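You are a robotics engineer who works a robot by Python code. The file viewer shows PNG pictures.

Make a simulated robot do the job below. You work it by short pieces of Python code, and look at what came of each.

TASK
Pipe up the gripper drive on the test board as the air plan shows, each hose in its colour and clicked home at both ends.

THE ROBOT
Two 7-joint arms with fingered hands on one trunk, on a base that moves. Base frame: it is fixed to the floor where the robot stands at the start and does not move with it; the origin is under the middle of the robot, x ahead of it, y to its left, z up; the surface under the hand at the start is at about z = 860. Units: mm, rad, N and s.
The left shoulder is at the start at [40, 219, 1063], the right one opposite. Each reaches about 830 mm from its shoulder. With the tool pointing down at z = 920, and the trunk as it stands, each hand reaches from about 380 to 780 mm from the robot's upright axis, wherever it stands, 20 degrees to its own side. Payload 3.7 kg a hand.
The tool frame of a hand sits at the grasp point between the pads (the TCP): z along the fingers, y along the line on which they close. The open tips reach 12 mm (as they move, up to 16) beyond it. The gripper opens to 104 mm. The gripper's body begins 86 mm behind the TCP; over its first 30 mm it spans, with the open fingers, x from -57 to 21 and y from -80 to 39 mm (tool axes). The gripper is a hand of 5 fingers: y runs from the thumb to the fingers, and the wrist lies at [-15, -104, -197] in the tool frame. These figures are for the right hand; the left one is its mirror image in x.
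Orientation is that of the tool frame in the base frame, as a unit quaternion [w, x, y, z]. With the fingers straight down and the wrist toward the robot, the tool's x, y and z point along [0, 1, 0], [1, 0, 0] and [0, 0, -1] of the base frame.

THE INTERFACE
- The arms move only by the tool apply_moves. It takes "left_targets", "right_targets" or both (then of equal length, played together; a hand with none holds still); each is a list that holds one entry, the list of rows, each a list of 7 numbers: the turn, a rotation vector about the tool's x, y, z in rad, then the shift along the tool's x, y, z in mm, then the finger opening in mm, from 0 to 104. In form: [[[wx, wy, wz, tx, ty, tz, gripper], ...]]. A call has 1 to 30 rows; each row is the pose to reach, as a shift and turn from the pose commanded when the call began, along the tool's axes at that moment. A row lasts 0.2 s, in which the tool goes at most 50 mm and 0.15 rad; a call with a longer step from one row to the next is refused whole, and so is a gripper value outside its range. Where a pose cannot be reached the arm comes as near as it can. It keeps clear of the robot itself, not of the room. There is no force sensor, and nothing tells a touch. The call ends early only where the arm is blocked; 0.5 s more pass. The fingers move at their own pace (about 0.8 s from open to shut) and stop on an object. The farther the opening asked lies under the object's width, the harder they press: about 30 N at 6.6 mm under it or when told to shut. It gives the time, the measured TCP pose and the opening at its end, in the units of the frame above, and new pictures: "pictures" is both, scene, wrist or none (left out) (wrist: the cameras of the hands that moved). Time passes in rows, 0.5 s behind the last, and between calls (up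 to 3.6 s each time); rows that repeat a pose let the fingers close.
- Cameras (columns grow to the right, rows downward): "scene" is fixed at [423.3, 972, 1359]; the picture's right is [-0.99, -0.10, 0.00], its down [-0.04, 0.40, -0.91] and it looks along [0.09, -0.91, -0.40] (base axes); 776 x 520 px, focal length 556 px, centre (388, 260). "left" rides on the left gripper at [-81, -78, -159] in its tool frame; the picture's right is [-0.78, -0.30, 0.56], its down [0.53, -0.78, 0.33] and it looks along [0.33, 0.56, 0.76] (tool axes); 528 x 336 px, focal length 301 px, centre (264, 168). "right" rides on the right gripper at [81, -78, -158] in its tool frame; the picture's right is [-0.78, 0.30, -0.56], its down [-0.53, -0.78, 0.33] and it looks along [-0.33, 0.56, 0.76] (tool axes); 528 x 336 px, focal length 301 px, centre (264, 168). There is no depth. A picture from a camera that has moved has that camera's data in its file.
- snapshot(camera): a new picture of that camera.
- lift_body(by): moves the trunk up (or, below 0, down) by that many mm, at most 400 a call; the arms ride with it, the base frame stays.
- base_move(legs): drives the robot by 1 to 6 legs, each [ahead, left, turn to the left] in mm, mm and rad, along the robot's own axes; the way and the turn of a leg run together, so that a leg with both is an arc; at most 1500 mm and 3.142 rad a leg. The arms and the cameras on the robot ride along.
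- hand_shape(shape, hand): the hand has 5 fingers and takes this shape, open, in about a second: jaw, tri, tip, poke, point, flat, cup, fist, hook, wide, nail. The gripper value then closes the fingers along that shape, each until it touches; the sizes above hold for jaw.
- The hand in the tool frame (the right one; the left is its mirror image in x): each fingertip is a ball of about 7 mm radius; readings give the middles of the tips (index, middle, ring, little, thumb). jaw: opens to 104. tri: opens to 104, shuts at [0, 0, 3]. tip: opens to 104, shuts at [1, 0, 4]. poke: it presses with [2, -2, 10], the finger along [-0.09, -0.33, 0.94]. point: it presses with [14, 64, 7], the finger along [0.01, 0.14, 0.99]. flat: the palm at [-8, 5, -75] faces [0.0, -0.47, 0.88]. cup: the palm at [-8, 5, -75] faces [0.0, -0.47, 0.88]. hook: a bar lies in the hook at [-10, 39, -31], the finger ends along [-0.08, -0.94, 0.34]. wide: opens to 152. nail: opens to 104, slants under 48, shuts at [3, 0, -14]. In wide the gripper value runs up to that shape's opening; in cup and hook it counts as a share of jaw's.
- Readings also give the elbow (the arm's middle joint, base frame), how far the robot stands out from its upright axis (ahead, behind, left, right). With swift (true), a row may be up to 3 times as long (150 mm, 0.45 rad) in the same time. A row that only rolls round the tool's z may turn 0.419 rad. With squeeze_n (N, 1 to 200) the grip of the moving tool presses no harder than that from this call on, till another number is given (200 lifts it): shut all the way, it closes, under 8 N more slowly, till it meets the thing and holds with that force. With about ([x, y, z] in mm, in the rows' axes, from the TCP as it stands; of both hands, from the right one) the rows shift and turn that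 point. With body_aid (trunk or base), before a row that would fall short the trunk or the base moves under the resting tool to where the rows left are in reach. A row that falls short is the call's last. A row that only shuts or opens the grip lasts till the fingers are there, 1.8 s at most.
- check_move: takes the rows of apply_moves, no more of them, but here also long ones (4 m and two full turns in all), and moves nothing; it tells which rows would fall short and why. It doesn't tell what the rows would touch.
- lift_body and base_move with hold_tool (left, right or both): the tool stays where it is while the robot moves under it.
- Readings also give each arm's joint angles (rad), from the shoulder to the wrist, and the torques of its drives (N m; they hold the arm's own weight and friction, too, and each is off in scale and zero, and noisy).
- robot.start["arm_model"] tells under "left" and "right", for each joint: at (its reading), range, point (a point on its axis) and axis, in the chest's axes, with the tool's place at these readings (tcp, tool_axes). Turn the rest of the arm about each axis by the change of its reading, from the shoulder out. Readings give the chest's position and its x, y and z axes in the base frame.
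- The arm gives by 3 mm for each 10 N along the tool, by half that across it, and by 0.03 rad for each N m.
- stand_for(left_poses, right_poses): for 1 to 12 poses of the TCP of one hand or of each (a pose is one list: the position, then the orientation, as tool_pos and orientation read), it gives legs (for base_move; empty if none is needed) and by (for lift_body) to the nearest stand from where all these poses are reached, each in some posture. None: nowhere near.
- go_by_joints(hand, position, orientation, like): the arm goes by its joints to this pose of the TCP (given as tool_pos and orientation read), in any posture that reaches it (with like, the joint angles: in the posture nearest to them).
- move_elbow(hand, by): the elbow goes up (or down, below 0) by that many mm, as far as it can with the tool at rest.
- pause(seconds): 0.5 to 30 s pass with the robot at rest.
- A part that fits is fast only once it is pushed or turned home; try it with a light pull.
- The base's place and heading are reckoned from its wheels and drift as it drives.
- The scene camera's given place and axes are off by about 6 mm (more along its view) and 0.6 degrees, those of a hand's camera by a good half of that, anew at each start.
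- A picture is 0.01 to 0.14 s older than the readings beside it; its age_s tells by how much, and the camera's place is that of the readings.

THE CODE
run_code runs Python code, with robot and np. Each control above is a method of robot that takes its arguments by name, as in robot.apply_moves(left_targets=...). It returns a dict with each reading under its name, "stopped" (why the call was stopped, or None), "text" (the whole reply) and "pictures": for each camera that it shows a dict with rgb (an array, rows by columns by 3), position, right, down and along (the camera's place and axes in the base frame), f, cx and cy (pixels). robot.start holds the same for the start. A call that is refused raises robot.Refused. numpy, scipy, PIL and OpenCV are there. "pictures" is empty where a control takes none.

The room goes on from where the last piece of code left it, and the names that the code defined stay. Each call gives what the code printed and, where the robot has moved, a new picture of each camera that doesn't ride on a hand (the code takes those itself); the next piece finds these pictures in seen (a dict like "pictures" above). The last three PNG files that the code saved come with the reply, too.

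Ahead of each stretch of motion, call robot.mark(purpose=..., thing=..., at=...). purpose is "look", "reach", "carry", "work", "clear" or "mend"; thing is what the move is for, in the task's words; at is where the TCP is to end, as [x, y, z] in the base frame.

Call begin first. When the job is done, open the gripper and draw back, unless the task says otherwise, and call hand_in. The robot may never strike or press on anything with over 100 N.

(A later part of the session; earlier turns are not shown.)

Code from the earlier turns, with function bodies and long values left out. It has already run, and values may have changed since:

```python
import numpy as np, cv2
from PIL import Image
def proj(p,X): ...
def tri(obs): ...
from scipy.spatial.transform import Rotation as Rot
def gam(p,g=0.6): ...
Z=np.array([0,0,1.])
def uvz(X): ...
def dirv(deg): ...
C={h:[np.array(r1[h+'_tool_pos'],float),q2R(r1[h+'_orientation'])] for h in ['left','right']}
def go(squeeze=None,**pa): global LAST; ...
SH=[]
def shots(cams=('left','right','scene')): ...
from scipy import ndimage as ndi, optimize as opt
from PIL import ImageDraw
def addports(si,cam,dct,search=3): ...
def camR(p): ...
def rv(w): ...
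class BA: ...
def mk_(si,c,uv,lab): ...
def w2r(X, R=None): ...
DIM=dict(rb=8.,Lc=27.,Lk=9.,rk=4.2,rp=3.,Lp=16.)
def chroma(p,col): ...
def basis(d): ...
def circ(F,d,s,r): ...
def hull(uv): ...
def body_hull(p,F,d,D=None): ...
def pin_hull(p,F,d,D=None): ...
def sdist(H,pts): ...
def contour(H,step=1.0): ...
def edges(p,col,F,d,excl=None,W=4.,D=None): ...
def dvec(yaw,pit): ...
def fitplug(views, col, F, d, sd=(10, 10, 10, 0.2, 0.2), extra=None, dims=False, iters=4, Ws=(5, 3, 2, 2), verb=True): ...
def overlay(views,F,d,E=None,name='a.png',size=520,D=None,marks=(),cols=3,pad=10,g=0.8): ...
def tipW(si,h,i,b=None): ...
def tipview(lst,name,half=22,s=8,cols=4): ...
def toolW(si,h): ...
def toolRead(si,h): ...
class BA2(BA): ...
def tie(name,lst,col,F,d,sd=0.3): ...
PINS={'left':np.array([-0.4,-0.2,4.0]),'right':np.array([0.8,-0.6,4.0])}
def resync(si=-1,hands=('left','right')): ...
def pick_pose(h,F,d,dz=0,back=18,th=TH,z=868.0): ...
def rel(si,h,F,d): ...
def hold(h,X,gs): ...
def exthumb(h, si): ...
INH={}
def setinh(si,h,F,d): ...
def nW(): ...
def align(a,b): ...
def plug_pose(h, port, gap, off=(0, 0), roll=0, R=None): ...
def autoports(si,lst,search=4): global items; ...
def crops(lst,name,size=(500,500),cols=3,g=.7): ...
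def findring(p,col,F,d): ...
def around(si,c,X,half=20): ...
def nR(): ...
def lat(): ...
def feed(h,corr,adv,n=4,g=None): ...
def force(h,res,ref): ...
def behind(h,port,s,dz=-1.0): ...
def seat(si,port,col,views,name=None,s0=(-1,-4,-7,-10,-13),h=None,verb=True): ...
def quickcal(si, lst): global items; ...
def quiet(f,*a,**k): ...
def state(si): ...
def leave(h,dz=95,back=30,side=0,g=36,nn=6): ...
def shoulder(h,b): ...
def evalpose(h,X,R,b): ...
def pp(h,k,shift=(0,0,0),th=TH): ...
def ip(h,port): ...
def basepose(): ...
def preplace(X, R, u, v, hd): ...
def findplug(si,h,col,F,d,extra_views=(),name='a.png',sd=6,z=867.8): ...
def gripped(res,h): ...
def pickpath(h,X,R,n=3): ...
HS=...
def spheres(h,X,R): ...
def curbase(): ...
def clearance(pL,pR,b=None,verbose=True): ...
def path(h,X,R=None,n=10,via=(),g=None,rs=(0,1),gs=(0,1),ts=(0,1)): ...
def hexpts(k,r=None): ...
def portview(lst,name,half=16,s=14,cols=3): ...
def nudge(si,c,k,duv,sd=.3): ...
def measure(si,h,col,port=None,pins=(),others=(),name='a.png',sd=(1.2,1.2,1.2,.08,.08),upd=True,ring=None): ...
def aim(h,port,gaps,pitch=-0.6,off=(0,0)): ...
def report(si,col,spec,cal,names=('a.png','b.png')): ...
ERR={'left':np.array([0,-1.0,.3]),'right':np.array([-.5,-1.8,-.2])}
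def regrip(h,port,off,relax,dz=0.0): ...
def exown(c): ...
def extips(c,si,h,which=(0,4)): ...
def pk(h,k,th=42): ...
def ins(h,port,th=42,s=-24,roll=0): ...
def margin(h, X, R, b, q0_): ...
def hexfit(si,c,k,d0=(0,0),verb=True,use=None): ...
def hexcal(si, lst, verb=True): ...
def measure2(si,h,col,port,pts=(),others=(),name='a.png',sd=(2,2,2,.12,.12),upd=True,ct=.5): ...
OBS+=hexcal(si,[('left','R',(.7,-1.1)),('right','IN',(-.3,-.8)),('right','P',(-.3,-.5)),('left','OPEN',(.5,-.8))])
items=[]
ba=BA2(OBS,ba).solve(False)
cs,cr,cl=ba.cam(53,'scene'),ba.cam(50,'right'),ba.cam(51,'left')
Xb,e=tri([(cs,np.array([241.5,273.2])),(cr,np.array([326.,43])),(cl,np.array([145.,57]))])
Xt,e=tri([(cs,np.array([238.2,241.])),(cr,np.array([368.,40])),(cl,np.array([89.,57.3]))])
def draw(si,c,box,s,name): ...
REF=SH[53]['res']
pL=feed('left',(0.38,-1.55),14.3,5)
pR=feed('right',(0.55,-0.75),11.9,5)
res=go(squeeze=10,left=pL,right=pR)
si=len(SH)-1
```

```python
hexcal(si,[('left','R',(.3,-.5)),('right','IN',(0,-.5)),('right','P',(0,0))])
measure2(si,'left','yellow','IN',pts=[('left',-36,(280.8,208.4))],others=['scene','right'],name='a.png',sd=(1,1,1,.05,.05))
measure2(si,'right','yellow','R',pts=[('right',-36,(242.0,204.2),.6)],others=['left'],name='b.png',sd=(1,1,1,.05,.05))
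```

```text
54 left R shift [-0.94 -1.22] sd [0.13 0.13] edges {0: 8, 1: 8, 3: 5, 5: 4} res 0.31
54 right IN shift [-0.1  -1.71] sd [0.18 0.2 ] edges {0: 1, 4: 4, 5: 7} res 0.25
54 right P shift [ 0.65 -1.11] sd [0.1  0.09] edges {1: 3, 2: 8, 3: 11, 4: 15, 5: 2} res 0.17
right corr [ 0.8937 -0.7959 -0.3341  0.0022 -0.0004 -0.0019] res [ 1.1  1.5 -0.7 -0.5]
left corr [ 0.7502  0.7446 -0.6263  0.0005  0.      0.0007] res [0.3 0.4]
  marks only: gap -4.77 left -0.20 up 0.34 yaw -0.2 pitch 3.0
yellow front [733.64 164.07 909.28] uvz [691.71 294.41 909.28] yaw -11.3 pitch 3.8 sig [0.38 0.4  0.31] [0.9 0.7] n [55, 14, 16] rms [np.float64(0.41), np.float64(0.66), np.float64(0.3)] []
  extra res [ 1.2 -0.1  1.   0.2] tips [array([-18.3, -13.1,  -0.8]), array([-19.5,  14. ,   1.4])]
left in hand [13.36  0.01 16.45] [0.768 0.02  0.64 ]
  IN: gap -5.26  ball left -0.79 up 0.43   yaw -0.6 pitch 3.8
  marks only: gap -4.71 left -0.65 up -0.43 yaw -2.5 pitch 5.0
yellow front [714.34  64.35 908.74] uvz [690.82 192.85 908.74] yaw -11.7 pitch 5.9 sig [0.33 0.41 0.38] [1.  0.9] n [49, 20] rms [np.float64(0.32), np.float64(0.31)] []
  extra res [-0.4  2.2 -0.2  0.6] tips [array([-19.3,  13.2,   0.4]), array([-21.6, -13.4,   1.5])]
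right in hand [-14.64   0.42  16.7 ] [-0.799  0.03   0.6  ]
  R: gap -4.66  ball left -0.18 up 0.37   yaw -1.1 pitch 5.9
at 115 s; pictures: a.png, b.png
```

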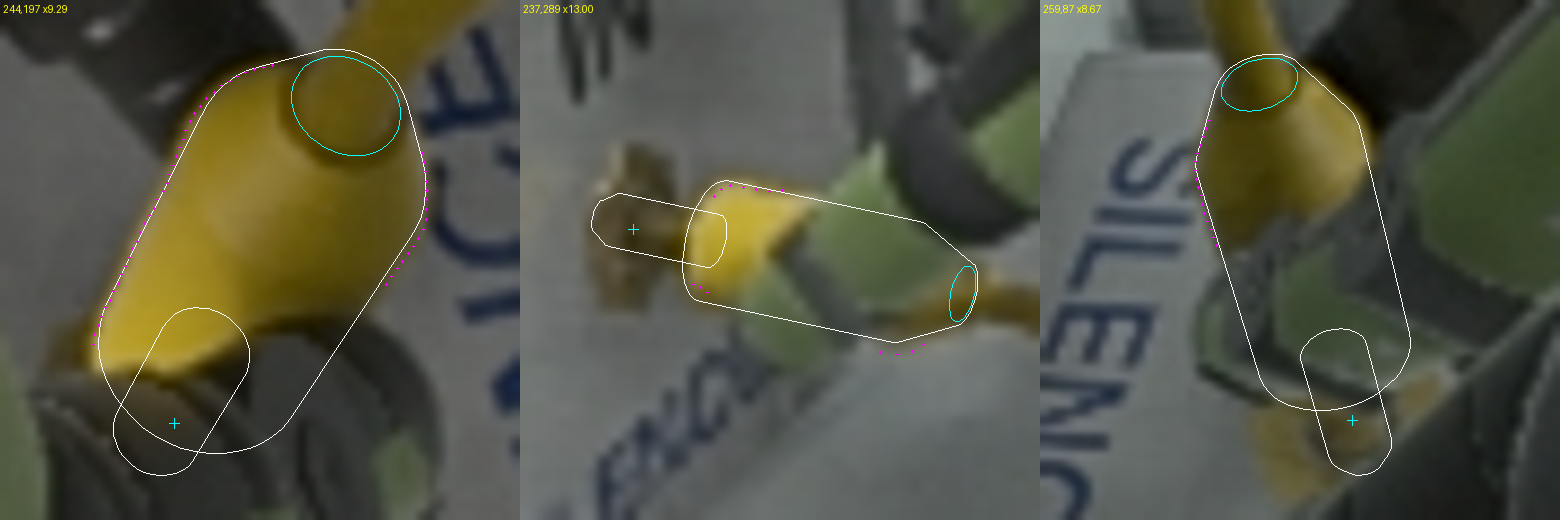

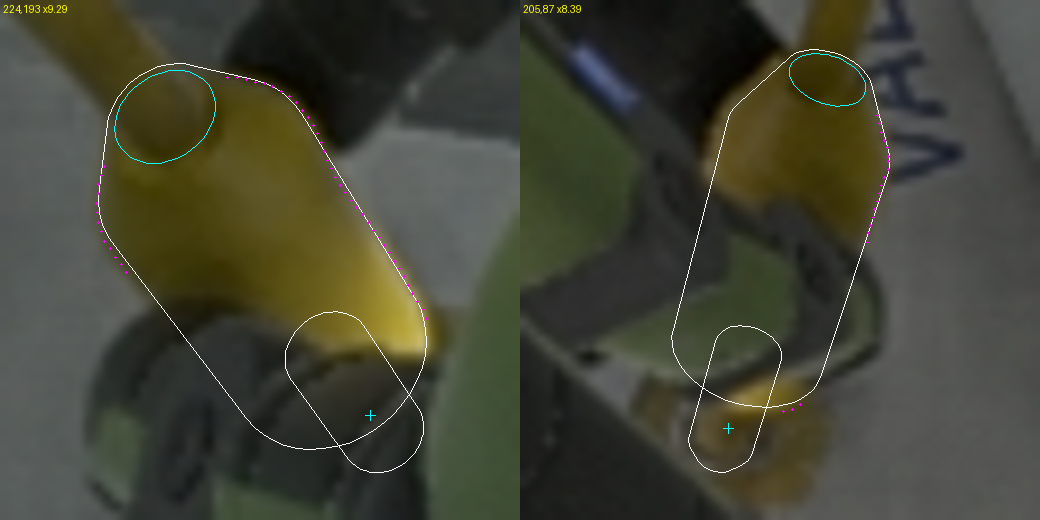

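```python
n=nR();p0,R0=C['left'];c0=p0+R0@PINS['left'];N=5;pL=[]
for i in range(1,N+1):
    t=i/N;R=Rot.from_rotvec(-lat()*np.radians(11)*min(1,t*1.25)).as_matrix()@R0
    c=c0+Z*2.0*min(1,t*2)+n*5.2*t**1.5+lat()*0.1
    pL.append((c-R@PINS['left'],R,0))
p0,R0=C['right'];pR=[(p0+Z*3.3*min(1,i/2.5)+n*6.3*(i/N)**1.5+lat()*-0.3,R0,0) for i in range(1,N+1)]
A=clearance(pL,pR);print(A[:,7].round(1))
res=go(squeeze=10,left=pL,right=pR)
shots();si=len(SH)-1
for h in ('left','right'): print(h,force(h,res,REF))
hexcal(si,[('left','R',(0,0)),('right','IN',(0,-.5)),('right','P',(0,0))])
crops([(si,'left',(245,190,305,250)),around(si,'left',ba.pt('R')-nW()*15,35),(si,'scene',(225,260,285,320)),(si,'right',(222,188,282,248)),around(si,'right',ba.pt('IN')-nW()*15,35)],'a.png',size=(480,480),g=.55)
measure2(si,'left','yellow','IN',others=['scene','right'],name='b.png',sd=(2,2,2,.05,.2))
measure2(si,'right','yellow','R',others=['left'],name='c.png',sd=(1,1,1,.05,.1))
```

```text
L uvz        R uvz       | L board sil table | R board sil table | hands elbowR reachL reachR bendL bendR span
[[671. 289. 912. 669. 187. 913.  -4.   7.  54.  -4.  49.  56.  13. -72. 427. 559.  44.  50. 101.]
 [673. 289. 913. 671. 187. 915.  -4.  10.  53.  -4.  48.  58.  15. -70. 419. 561.  38.  51. 101.]
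 [676. 289. 913. 675. 187. 915.  -4.  10.  51.  -4.  47.  58.  16. -66. 418. 564.  35.  52. 101.]]
[ 6.6  8.5 10.2 11.7 10.2]
stopped: None t 116.5 base [62.0, 218.4, -0.483] chest [62.8, 217.9, 1158.9] out [652.0, 346.0, 556.0, 273.0]
left uvz [672.5 289.4 912.7] dev uvz [-3.2  0.8 -0.1] rot [-0.004 -0.     0.001] w 13.6 elbow [ 372.  620. 1146.] q [ 1.53  1.03 -1.92  1.78  0.35 -0.3   0.09] 
    tips [-0.9, 12.8, 4.8] [0.2, -13.7, 2.0]
right uvz [672.  187.3 915.9] dev uvz [-2.6  0.   0.7] rot [-0.     0.003  0.001] w 14.6 elbow [ 301.  -70. 1113.] q [ 1.43  0.01 -1.63  0.95  1.69 -0.5  -1.24] 
    tips [1.2, 12.5, 2.9] [1.5, -14.1, 3.0]
shot 55
left [-3.1  4.4  4.5]
right [ 8.   1.  -1.7]
55 left R shift [0.91 0.19] sd [0.12 0.1 ] edges {0: 8, 1: 11, 2: 8, 3: 1, 5: 5} res 0.33
55 right IN shift [ 0.31 -0.55] sd [0.14 0.13] edges {0: 1, 2: 6, 4: 11, 5: 7} res 0.24
55 right P shift [ 0.41 -1.06] sd [0.1  0.09] edges {1: 4, 2: 8, 3: 12, 4: 15, 5: 2} res 0.17
right corr [-0.0924 -0.6685 -0.0779 -0.0003  0.0001  0.    ] res [-0.1 -0.1  0.   0.2]
left corr [-0.2034 -0.2486  0.6579 -0.0005 -0.     -0.0002] res [-0.3 -0.1]
yellow front [733.86 164.74 910.99] uvz [691.81 295.11 910.99] yaw -9.6 pitch 2.4 sig [0.46 0.77 0.37] [1.8 0.9] n [50, 12, 15] rms [np.float64(0.51), np.float64(0.47), np.float64(0.4)] []
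  extra res [0.4 0.1] tips [array([-16.5, -13. ,  -1.1]), array([-17.7,  13.4,   1.4])]
left in hand [ 9.55 -0.43 17.4 ] [ 0.612 -0.011  0.79 ]
  IN: gap -5.38  ball left 0.29 up 1.82   yaw 1.1 pitch 2.4
yellow front [715.99  63.71 910.93] uvz [692.56 192.52 910.93] yaw -12.2 pitch 1.9 sig [0.38 0.5  0.41] [1.3 1.1] n [49, 26] rms [np.float64(0.36), np.float64(0.53)] []
  extra res [-0.6  1.3] tips [array([-19. ,  12.9,   2.1]), array([-19.7, -13.5,   1.8])]
right in hand [-11.57  -0.09  17.48] [-0.756  0.02   0.654]
  R: gap -6.48  ball left -0.61 up 1.65   yaw -1.6 pitch 1.9
at 117 s; pictures: scene, a.png, b.png, c.png
```

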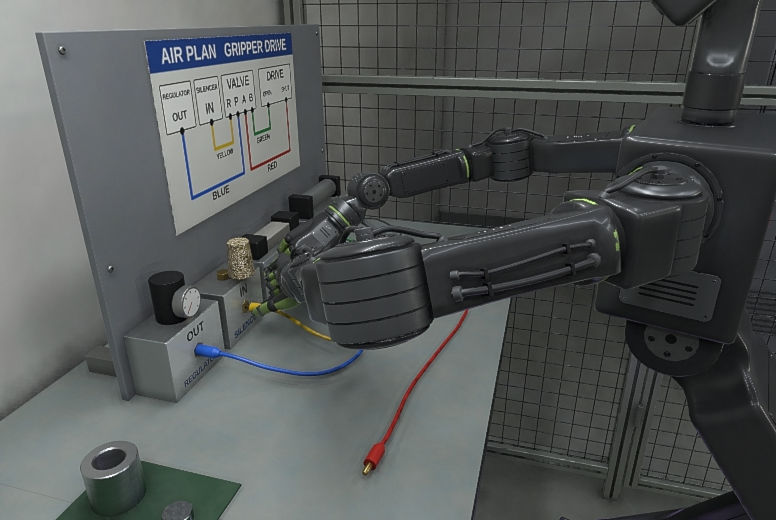

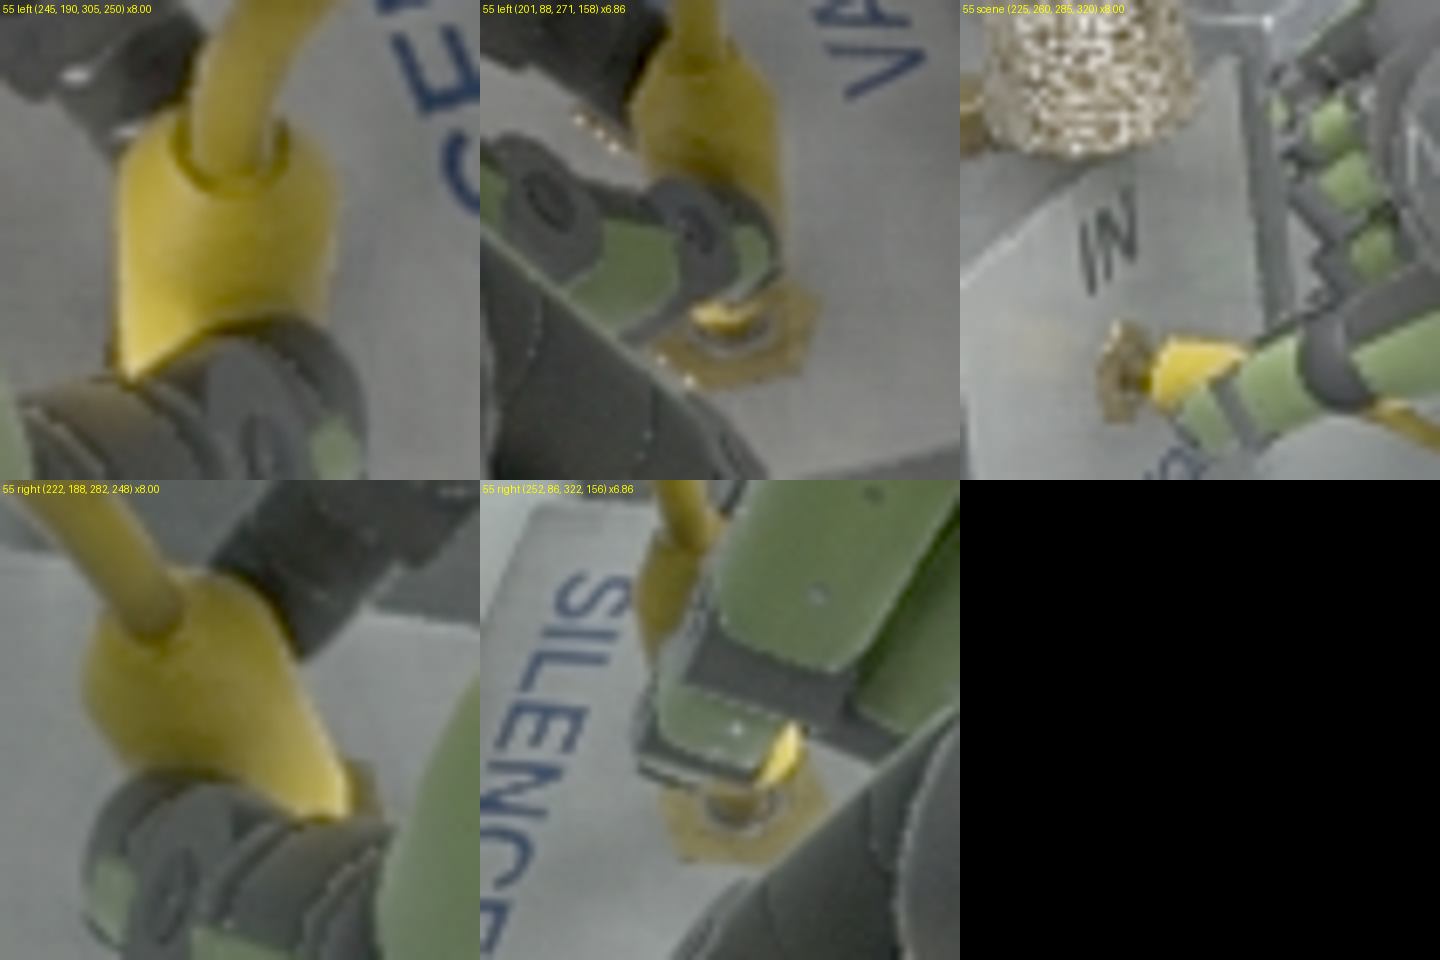

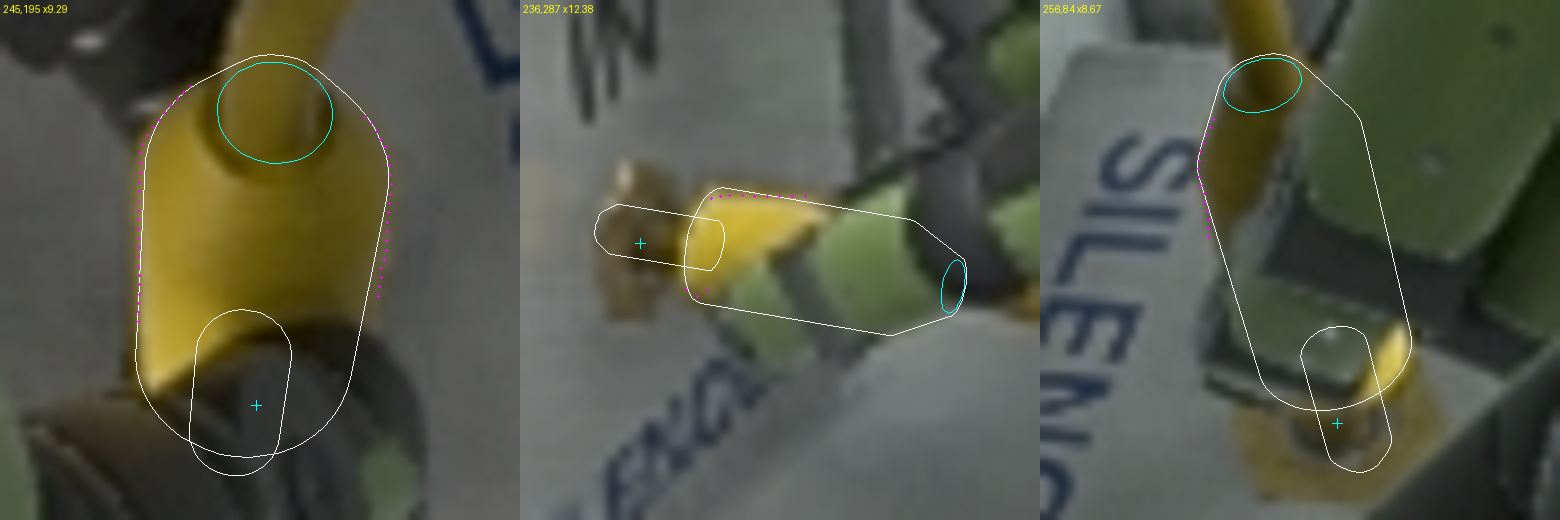

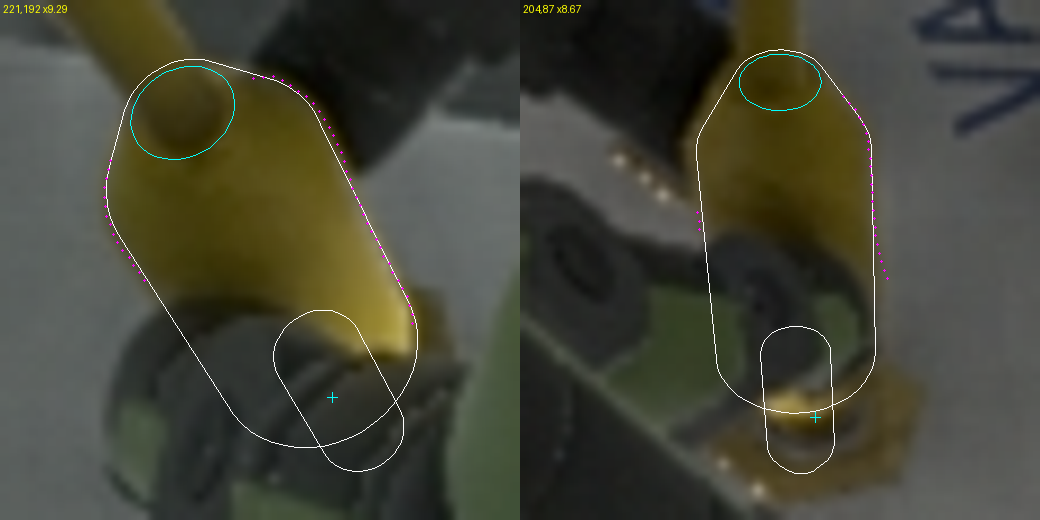

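```python
for h,port,oth in (('left','IN',['scene','right']),('right','R',['left'])):
    measure2(si,h,'yellow',port,pts=[('left',-36,(274.0,207.6),.4)] if h=='left' else [('right',-36,(240.0,203.2),.6)],others=oth,name='a.png' if h=='left' else 'b.png',sd=(3,3,3,.1,.2),upd=False)
    n=nW();Pp=ba.pt(port);v=[(ba.cam(si,h),exthumb(h,si))]+[(ba.cam(si,c),extips(c,si,h)) for c in oth]
    def extra(F,d):
        e=F-d*((F-Pp)@n)/(d@n)-Pp;return np.array([e@np.cross(Z,n),e[2]])/0.15
    for s in (-12,-10,-8,-6):
        F,d,E,D=fitplug(v,'yellow',Pp+n*s,n,sd=(4,4,4,.06,.06),extra=extra,verb=False,iters=3,Ws=(3,2,2))
        print(f'   {port}: front {-(F-Pp)@n:.2f} mm off, yaw {np.degrees(np.arcsin(d@np.cross(Z,n))):.1f} pitch {np.degrees(np.arcsin(d[2])):.1f}',round(sum(np.exp(-sdist(body_hull(p,F,d),e)**2/.5).sum() for (p,_),e in zip(v,E) if len(e))),rel(si,h,F,d))
print('history')
for i in range(41,49):
    r=SH[i]['res'];o=[]
    for h in ('left','right'):
        t=(ba.tip(i,h,0)+ba.tip(i,h,4))/2;o.append(f"{h} tips {uvz(t).round(1)} gap {gripped(r,h):.1f} F {force(h,r,SH[41]['res'])} dev {uvz(np.array(r[h+'_tool_pos'])-SH[i]['C'][h][0]).round(1)}")
    print(i,' | '.join(o))
```

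```text
marks only: gap -5.38 left 0.45 up 1.64 yaw 1.0 pitch 1.6
yellow front [733.73 164.44 910.64] uvz [691.73 294.8  910.64] yaw -10.4 pitch 1.3 sig [0.47 0.61 0.3 ] [1.3 0.7] n [50, 12, 15] rms [np.float64(0.52), np.float64(0.44), np.float64(0.43)] []
  extra res [ 0.6 -0.3  0.5  0.1] tips [array([-16.2, -12.9,  -1. ]), array([-17.9,  13.4,   1.4])]
  IN: gap -5.32  ball left -0.22 up 1.24   yaw 0.2 pitch 1.3
   IN: front 11.02 mm off, yaw 0.8 pitch -0.4 50 [array([-16.4, -12.8,  -0.7]), array([-17.9,  13.5,   1.7])]
   IN: front 10.98 mm off, yaw 0.8 pitch -0.4 50 [array([-16.5, -12.8,  -0.7]), array([-18. ,  13.5,   1.7])]
   IN: front 10.94 mm off, yaw 0.8 pitch -0.4 50 [array([-16.5, -12.8,  -0.7]), array([-18. ,  13.5,   1.7])]
   IN: front 10.89 mm off, yaw 0.9 pitch -0.3 50 [array([-16.6, -12.8,  -0.7]), array([-18. ,  13.6,   1.7])]
  marks only: gap -4.81 left -0.91 up 3.85 yaw -1.6 pitch 4.3
yellow front [715.48  63.72 910.92] uvz [692.06 192.44 910.92] yaw -12.3 pitch 1.7 sig [0.38 0.56 0.43] [1.4 1.1] n [51, 27] rms [np.float64(0.34), np.float64(0.48)] []
  extra res [ 1.   0.9 -0.5  1.3] tips [array([-18.6,  12.9,   2. ]), array([-19.2, -13.5,   1.8])]
  R: gap -5.98  ball left -0.73 up 1.61   yaw -1.7 pitch 1.7
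   R: front 10.46 mm off, yaw -0.6 pitch -0.8 60 [array([-18.4,  12.8,   2.2]), array([-19.6, -13.6,   1.9])]
   R: front 10.44 mm off, yaw -0.6 pitch -0.8 60 [array([-18.4,  12.8,   2.2]), array([-19.6, -13.6,   1.9])]
   R: front 10.44 mm off, yaw -0.6 pitch -0.8 60 [array([-18.5,  12.8,   2.2]), array([-19.6, -13.6,   1.9])]
   R: front 10.41 mm off, yaw -0.6 pitch -0.8 61 [array([-18.5,  12.8,   2.2]), array([-19.6, -13.6,   1.9])]
history
41 left tips [669.8  57.1 910.9] gap 27.5 F [0. 0. 0.] dev [-2.4 -2.   1.4] | right tips [671.5 -55.1 910.7] gap 25.9 F [0. 0. 0.] dev [-1.5 -0.8 -0. ]
42 left tips [665.5  57.9 909.7] gap 27.0 F [-6.2  1.7  2.2] dev [ 0.2 -1.4  0.3] | right tips [672.  -55.8 910.8] gap 24.3 F [ 0.1 -0.3  1.3] dev [-1.4 -2.  -0.4]
43 left tips [672.7  58.5 909.1] gap 27.4 F [-2.1  0.8  1. ] dev [-2.2  0.1  0.1] | right tips [671.9 -56.  911.2] gap 24.3 F [-0.3 -0.1  0.8] dev [-1.5 -2.3 -0. ]
44 left tips [686.4  56.5 909.5] gap 24.1 F [ 8.9 -2.4  1.3] dev [-8.3 -2.4  0. ] | right tips [685.9 -54.4 909.5] gap 23.7 F [10.1  1.7 -1.4] dev [-4.5 -1.8  1.1]
45 left tips [652.3  57.  909.7] gap 16.4 F [-6.2  0.9  0.5] dev [ 0.4 -1.1  0.6] | right tips [655.5 -54.3 909.1] gap 15.9 F [-0.2  0.3 -0.9] dev [ 0.3 -2.5  0.3]
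46 left tips [662.3  56.1 910.5] gap 18.1 F [ 9.2 -0.8  0.1] dev [-10.6  -3.2   1.2] | right tips [663.1 -53.9 910.1] gap 16.7 F [23.2  2.9 -1.2] dev [-12.4  -1.4   0.6]
47 left tips [658.5  59.5 909.9] gap 16.6 F [-8.9  2.5  1. ] dev [2.1 0.8 1. ] | right tips [657.7 -52.8 908.9] gap 15.8 F [-1.1  0.4 -1.3] dev [ 1.2 -2.4 -0.1]
48 left tips [657.6  59.7 909.5] gap 15.3 F [-7.5  0.  -1.1] dev [ 0.4  2.1 -0.4] | right tips [667.7 -54.2 910.7] gap 17.7 F [-0.5  1.1  0.3] dev [ 0.9 -1.6  0. ]
at 117 s; pictures: a.png, b.png
```

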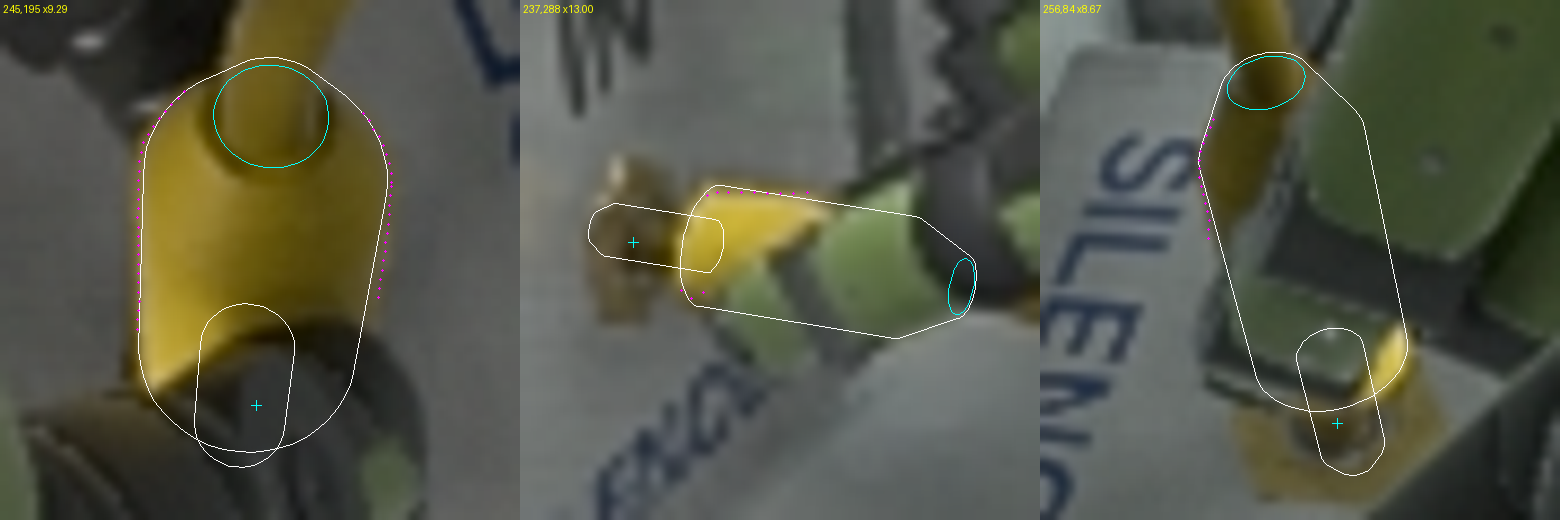

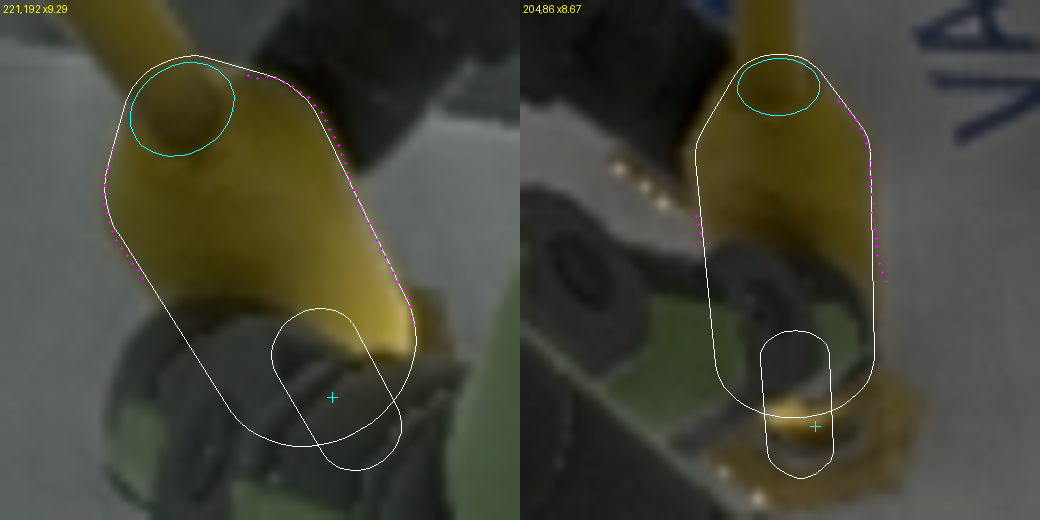

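```python
pL=feed('left',(0.2,0.0),9.5,4);pR=feed('right',(0,-0.3),9,4)
res=go(squeeze=10,left=pL,right=pR)
shots();si=len(SH)-1
def report2(si,col,spec,cal,names=('a.png','b.png'),ss=(-0.5,-3,-6,-9),ref=None):
    res=SH[si]['res'];hexcal(si,cal,verb=False);out={}
    for (h,port,oth),nm in zip(spec,names):
        print(h,'F',force(h,res,(ref or {}).get(h,REF)),'dev',uvz(np.array(res[h+'_tool_pos'])-SH[si]['C'][h][0]).round(1),'gap',round(gripped(res,h),1))
        n=nW();Pp=ba.pt(port);v=[(ba.cam(si,h),exthumb(h,si))]+[(ba.cam(si,c),extips(c,si,h)) for c in oth]
        def extra(F,d):
            e=F-d*((F-Pp)@n)/(d@n)-Pp;return np.array([e@np.cross(Z,n),e[2]])/0.2
        best=None
        for s in ss:
            try: F,d,E,D=fitplug(v,col,Pp+n*s,n,sd=(4,4,4,.06,.06),extra=extra,verb=False,iters=3,Ws=(3,2,2))
            except Exception as ex: continue
            sc_=sum(np.exp(-sdist(body_hull(p,F,d),e)**2/.5).sum() for (p,_),e in zip(v,E) if len(e))
            if best is None or sc_>best[0]: best=(sc_,F,d,E)
        sc_,F,d,E=best
        print(f'   {port}: front {-(F-Pp)@n:.2f} mm off the face, yaw {np.degrees(np.arcsin(d@np.cross(Z,n))):.1f} pitch {np.degrees(np.arcsin(d[2])):.1f} n',[len(e) for e in E],rel(si,h,F,d))
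        overlay(v,F,d,E,nm,marks=[Pp,circ(Pp,n,0,8),circ(F,d,-36,3.65)],pad=6,size=440);out[h]=(F,d)
    return out
YS=[('left','IN',['scene','right']),('right','R',['left'])];YC=[('left','R',(0.5,0)),('right','IN',(0,-.5)),('right','P',(0,-.5))]
out=report2(si,'yellow',YS,YC,ref={'left':SH[55]['res']})
crops([(si,'scene',(225,260,285,320))],'c.png',size=(480,480),g=.55)
```

```text
stopped: None t 117.9 base [62.0, 218.4, -0.483] chest [60.2, 218.5, 1159.4] out [659.0, 347.0, 553.0, 273.0]
left uvz [679.7 287.2 913.1] dev uvz [-5.5 -1.4  0.3] rot [-0.003  0.002 -0.001] w 12.0 elbow [ 374.  617. 1149.] q [ 1.55  1.01 -1.93  1.74  0.37 -0.28  0.08] 
    tips [-0.9, 12.8, 4.8] [-2.1, -14.3, 2.9]
right uvz [678.6 187.5 915.6] dev uvz [-5.   0.3  0.7] rot [-0.002  0.    -0.   ] w 13.8 elbow [ 300.  -59. 1111.] q [ 1.41 -0.03 -1.6   0.87  1.73 -0.53 -1.32] 
    tips [1.0, 10.9, 3.2] [1.4, -13.0, 2.4]
shot 56
left F [5.  0.4 1. ] dev [-5.5 -1.4  0.3] gap 27.1
   IN: front 5.96 mm off the face, yaw 2.4 pitch 0.1 n [52, 10, 17] [array([-15.2, -13.1,  -0.6]), array([-16.5,  13.9,  -0.6])]
right F [ 9.4  1.7 -2.3] dev [-5.   0.3  0.7] gap 23.9
   R: front 5.75 mm off the face, yaw -1.2 pitch 1.6 n [51, 32] [array([-15.9,  11.2,   3.7]), array([-17.4, -12.5,   4.1])]
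at 118 s; pictures: scene, a.png, b.png, c.png
```

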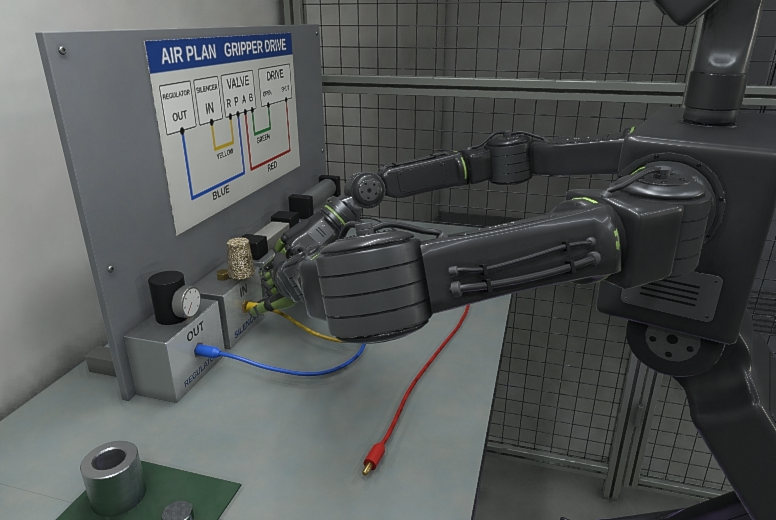

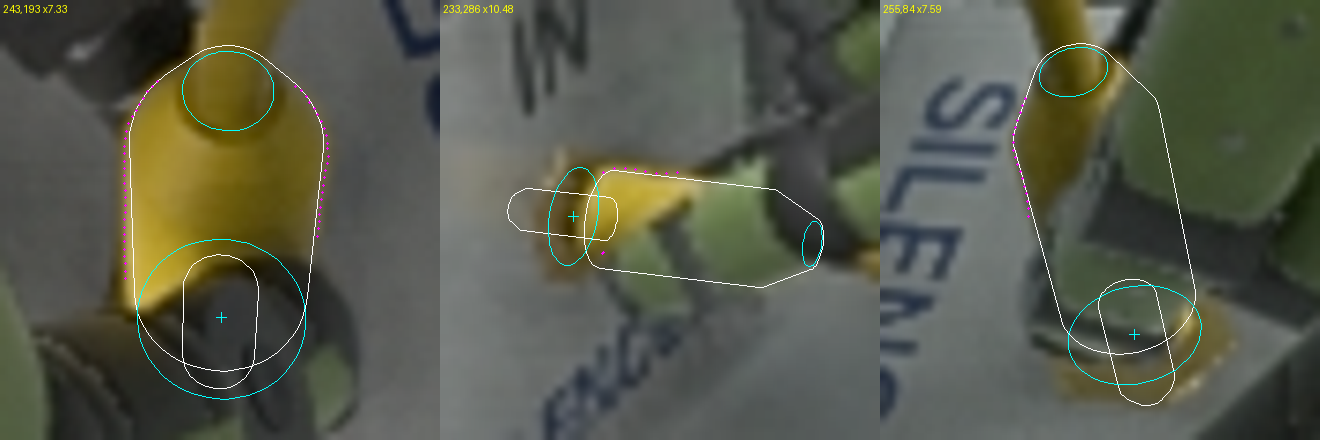

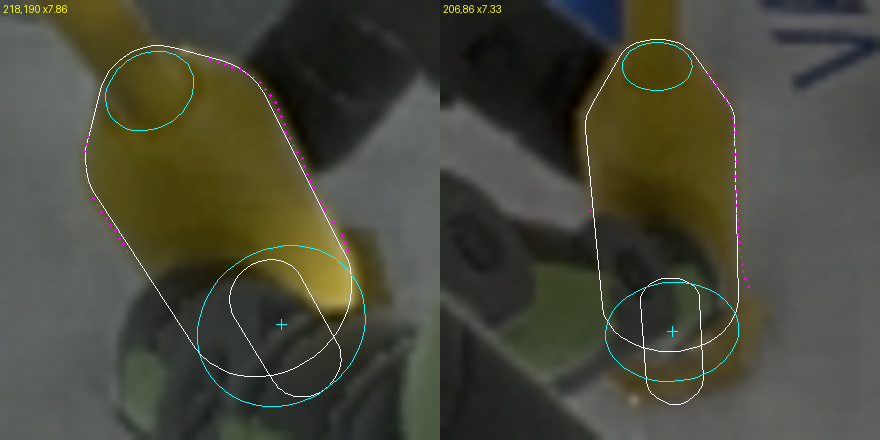

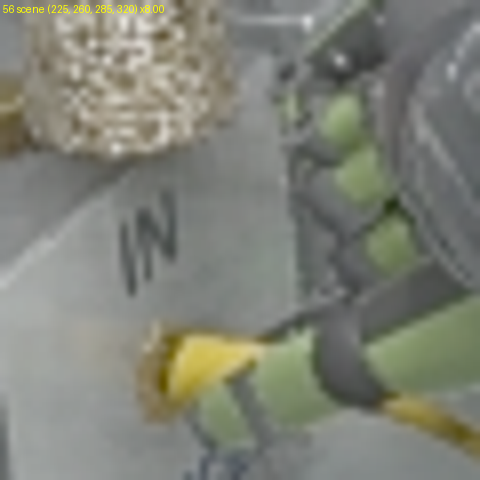

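```python
pL=regrip('left','IN',6.0,8,0.0);pR=regrip('right','R',5.8,8,0.0)
A=clearance(pL,pR,verbose=False);print(A[:,7].round(0),A[:,12].round(0))
robot.mark(purpose='work',thing='yellow hose plugs, press home',at=[float(v) for v in pL[-1][0]])
res=go(squeeze=18,left=pL,right=pR)
shots();si=len(SH)-1
out=report2(si,'yellow',YS,YC)
for h,port in (('left','IN'),('right','R')):
    t=(ba.tip(si,h,0)+ba.tip(si,h,4))/2-ba.pt(port);print(h,'tips mid',np.round([t@nW(),t@np.cross(Z,nW()),t[2]],1))
crops([(si,'left',(225,180,315,270)),(si,'right',(210,180,300,270)),(si,'scene',(225,260,295,330))],'c.png',size=(480,480),g=.55)
```

```text
[ 5.  9.  9. 19. 31. 34. 34. 34. 34.] [16. 16. 16. 16. 16. 16. 16. 16. 16.]
stopped: None t 120.9 base [62.0, 218.4, -0.483] chest [63.0, 217.5, 1157.5] out [632.0, 347.0, 563.0, 292.0]
left uvz [650.8 288.3 912.3] dev uvz [-0.7 -0.7  0.2] rot [-0.001 -0.    -0.   ] w 0.1 elbow [ 357.  635. 1140.] q [ 1.51  1.08 -1.88  1.88  0.31 -0.37  0.1 ] 
    tips [-0.1, 6.6, 5.0] [0.2, -9.8, 4.0]
right uvz [649.9 186.2 912.7] dev uvz [-1.5 -1.8 -0.7] rot [-0.002  0.    -0.002] w 0.0 elbow [ 299.  -91. 1124.] q [ 1.48  0.07 -1.73  1.12  1.59 -0.44 -1.04] 
    tips [1.5, 4.7, 4.7] [-0.9, -9.4, 4.0]
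shot 57
left F [-4.6  6.1  4.4] dev [-0.7 -0.7  0.2] gap 16.4
   IN: front 5.11 mm off the face, yaw 3.0 pitch 1.9 n [7, 40, 25] [array([-44.7,  -5.3,   1.1]), array([-44.6,  11. ,   1.8])]
right F [ 4.8 -0.  -1.6] dev [-1.5 -1.8 -0.7] gap 14.1
   R: front 10.92 mm off the face, yaw -0.3 pitch 3.1 n [0, 33] [array([-38.6,   5.5,   1.4]), array([-37.8,  -8.5,   3.6])]
left tips mid [-49.9   0.2  -0.2]
right tips mid [-49.2  -1.3  -0.1]
at 121 s; pictures: scene, a.png, b.png, c.png
```

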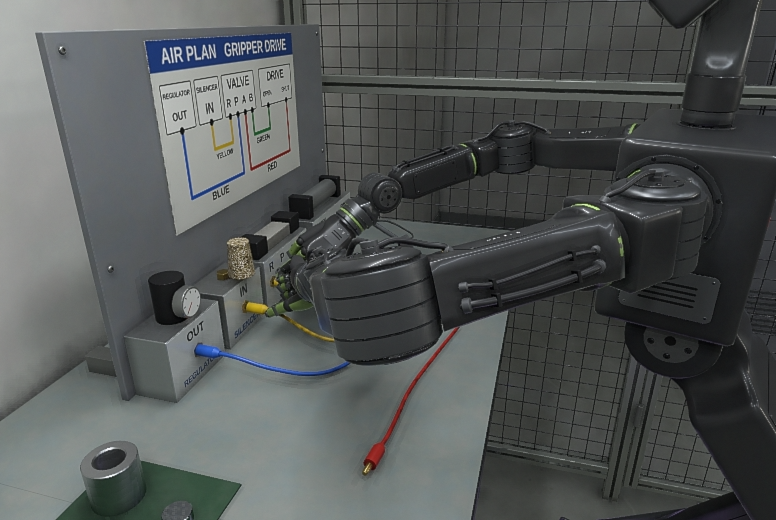

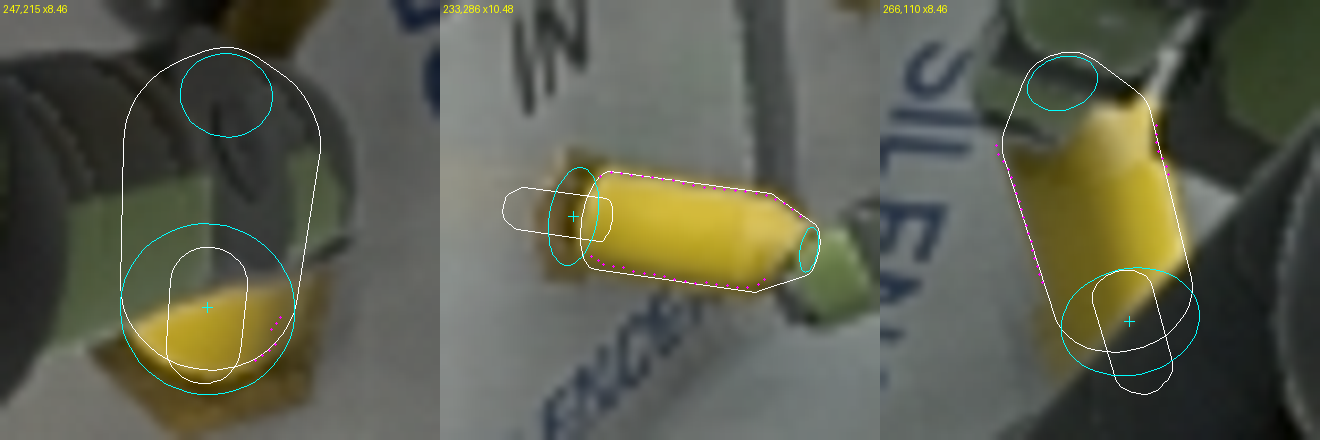

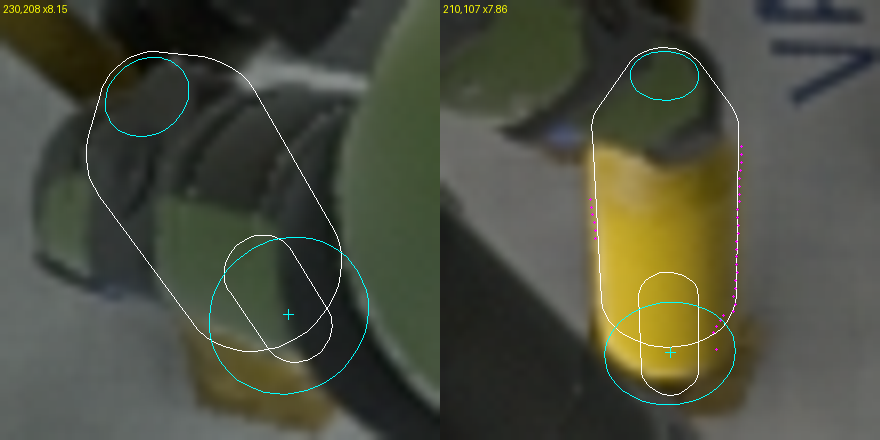

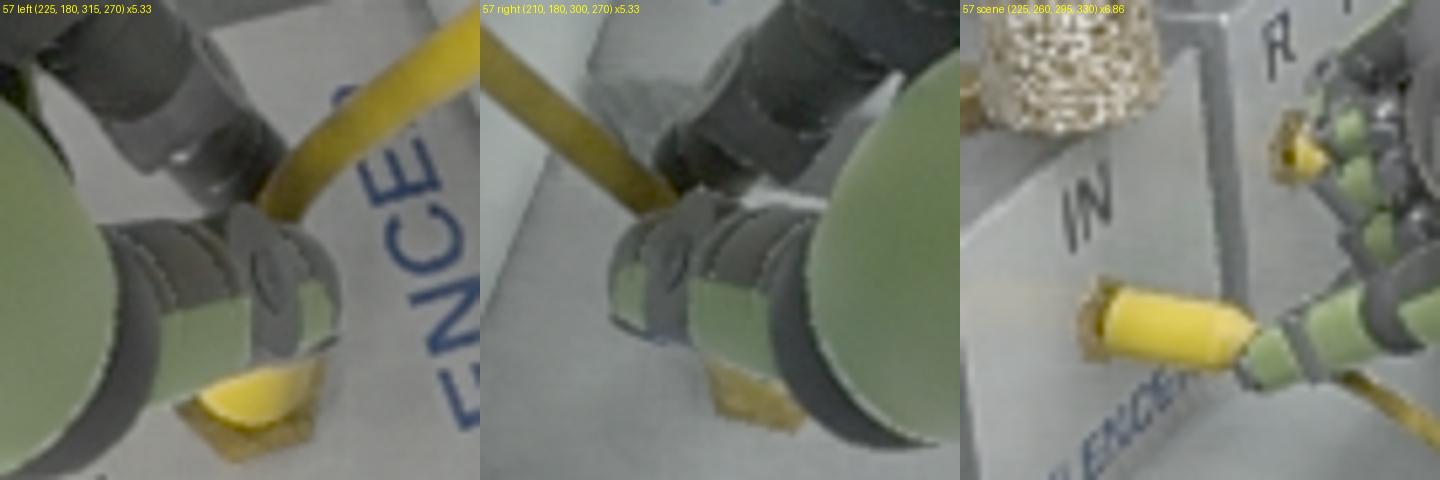

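```python
REFL=SH[57]['res']
pL=feed('left',(0.0,1.0),21.5,6);pR=feed('right',(1.0,1.0),21,6)
res=go(squeeze=18,left=pL,right=pR)
shots();si=len(SH)-1
out=report2(si,'yellow',YS,YC,ref={'left':REFL,'right':REFL},ss=(-0.3,-2,-4,-6))
for h,port in (('left','IN'),('right','R')):
    t=(ba.tip(si,h,0)+ba.tip(si,h,4))/2-ba.pt(port);print(h,'tips mid',np.round([t@nW(),t@np.cross(Z,nW()),t[2]],1))
crops([(si,'left',(200,95,270,165)),(si,'right',(255,95,325,165)),(si,'scene',(225,260,295,330))],'c.png',size=(480,480),g=.55)
```

```text
stopped: None t 122.6 base [61.9, 218.5, -0.483] chest [55.9, 218.5, 1156.0] out [641.0, 351.0, 556.0, 275.0]
left uvz [659.5 286.5 915.4] dev uvz [-13.5  -2.3   2.3] rot [-0.005  0.006 -0.005] w 0.1 elbow [ 368.  623. 1144.] q [ 1.54  1.04 -1.92  1.8   0.37 -0.31  0.07] 
    tips [-2.2, 7.4, 5.1] [-1.1, -9.9, 4.7]
right uvz [659.9 189.7 915.8] dev uvz [-12.5   1.    1.4] rot [-0.001  0.005  0.002] w 0.0 elbow [ 298.  -74. 1117.] q [ 1.44  0.02 -1.66  0.98  1.69 -0.5  -1.21] 
    tips [2.1, 6.2, 5.1] [1.4, -9.7, 5.0]
shot 58
left F [17.2 -2.9 -1.3] dev [-13.5  -2.3   2.3] gap 17.3
   IN: front 2.38 mm off the face, yaw 3.1 pitch -0.3 n [3, 34, 22] [array([-38.5,  -7.8,  -0.1]), array([-37.3,   9.3,   0.9])]
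right F [17.3  3.  -1.3] dev [-12.5   1.    1.4] gap 15.9
   R: front 10.19 mm off the face, yaw 0.4 pitch 0.2 n [4, 20] [array([-29.3,   9.3,   0.2]), array([-29.7,  -6.4,   0.8])]
left tips mid [-40.3  -1.6   0.7]
right tips mid [-39.7   1.2   0.4]
at 123 s; pictures: scene, a.png, b.png, c.png
```

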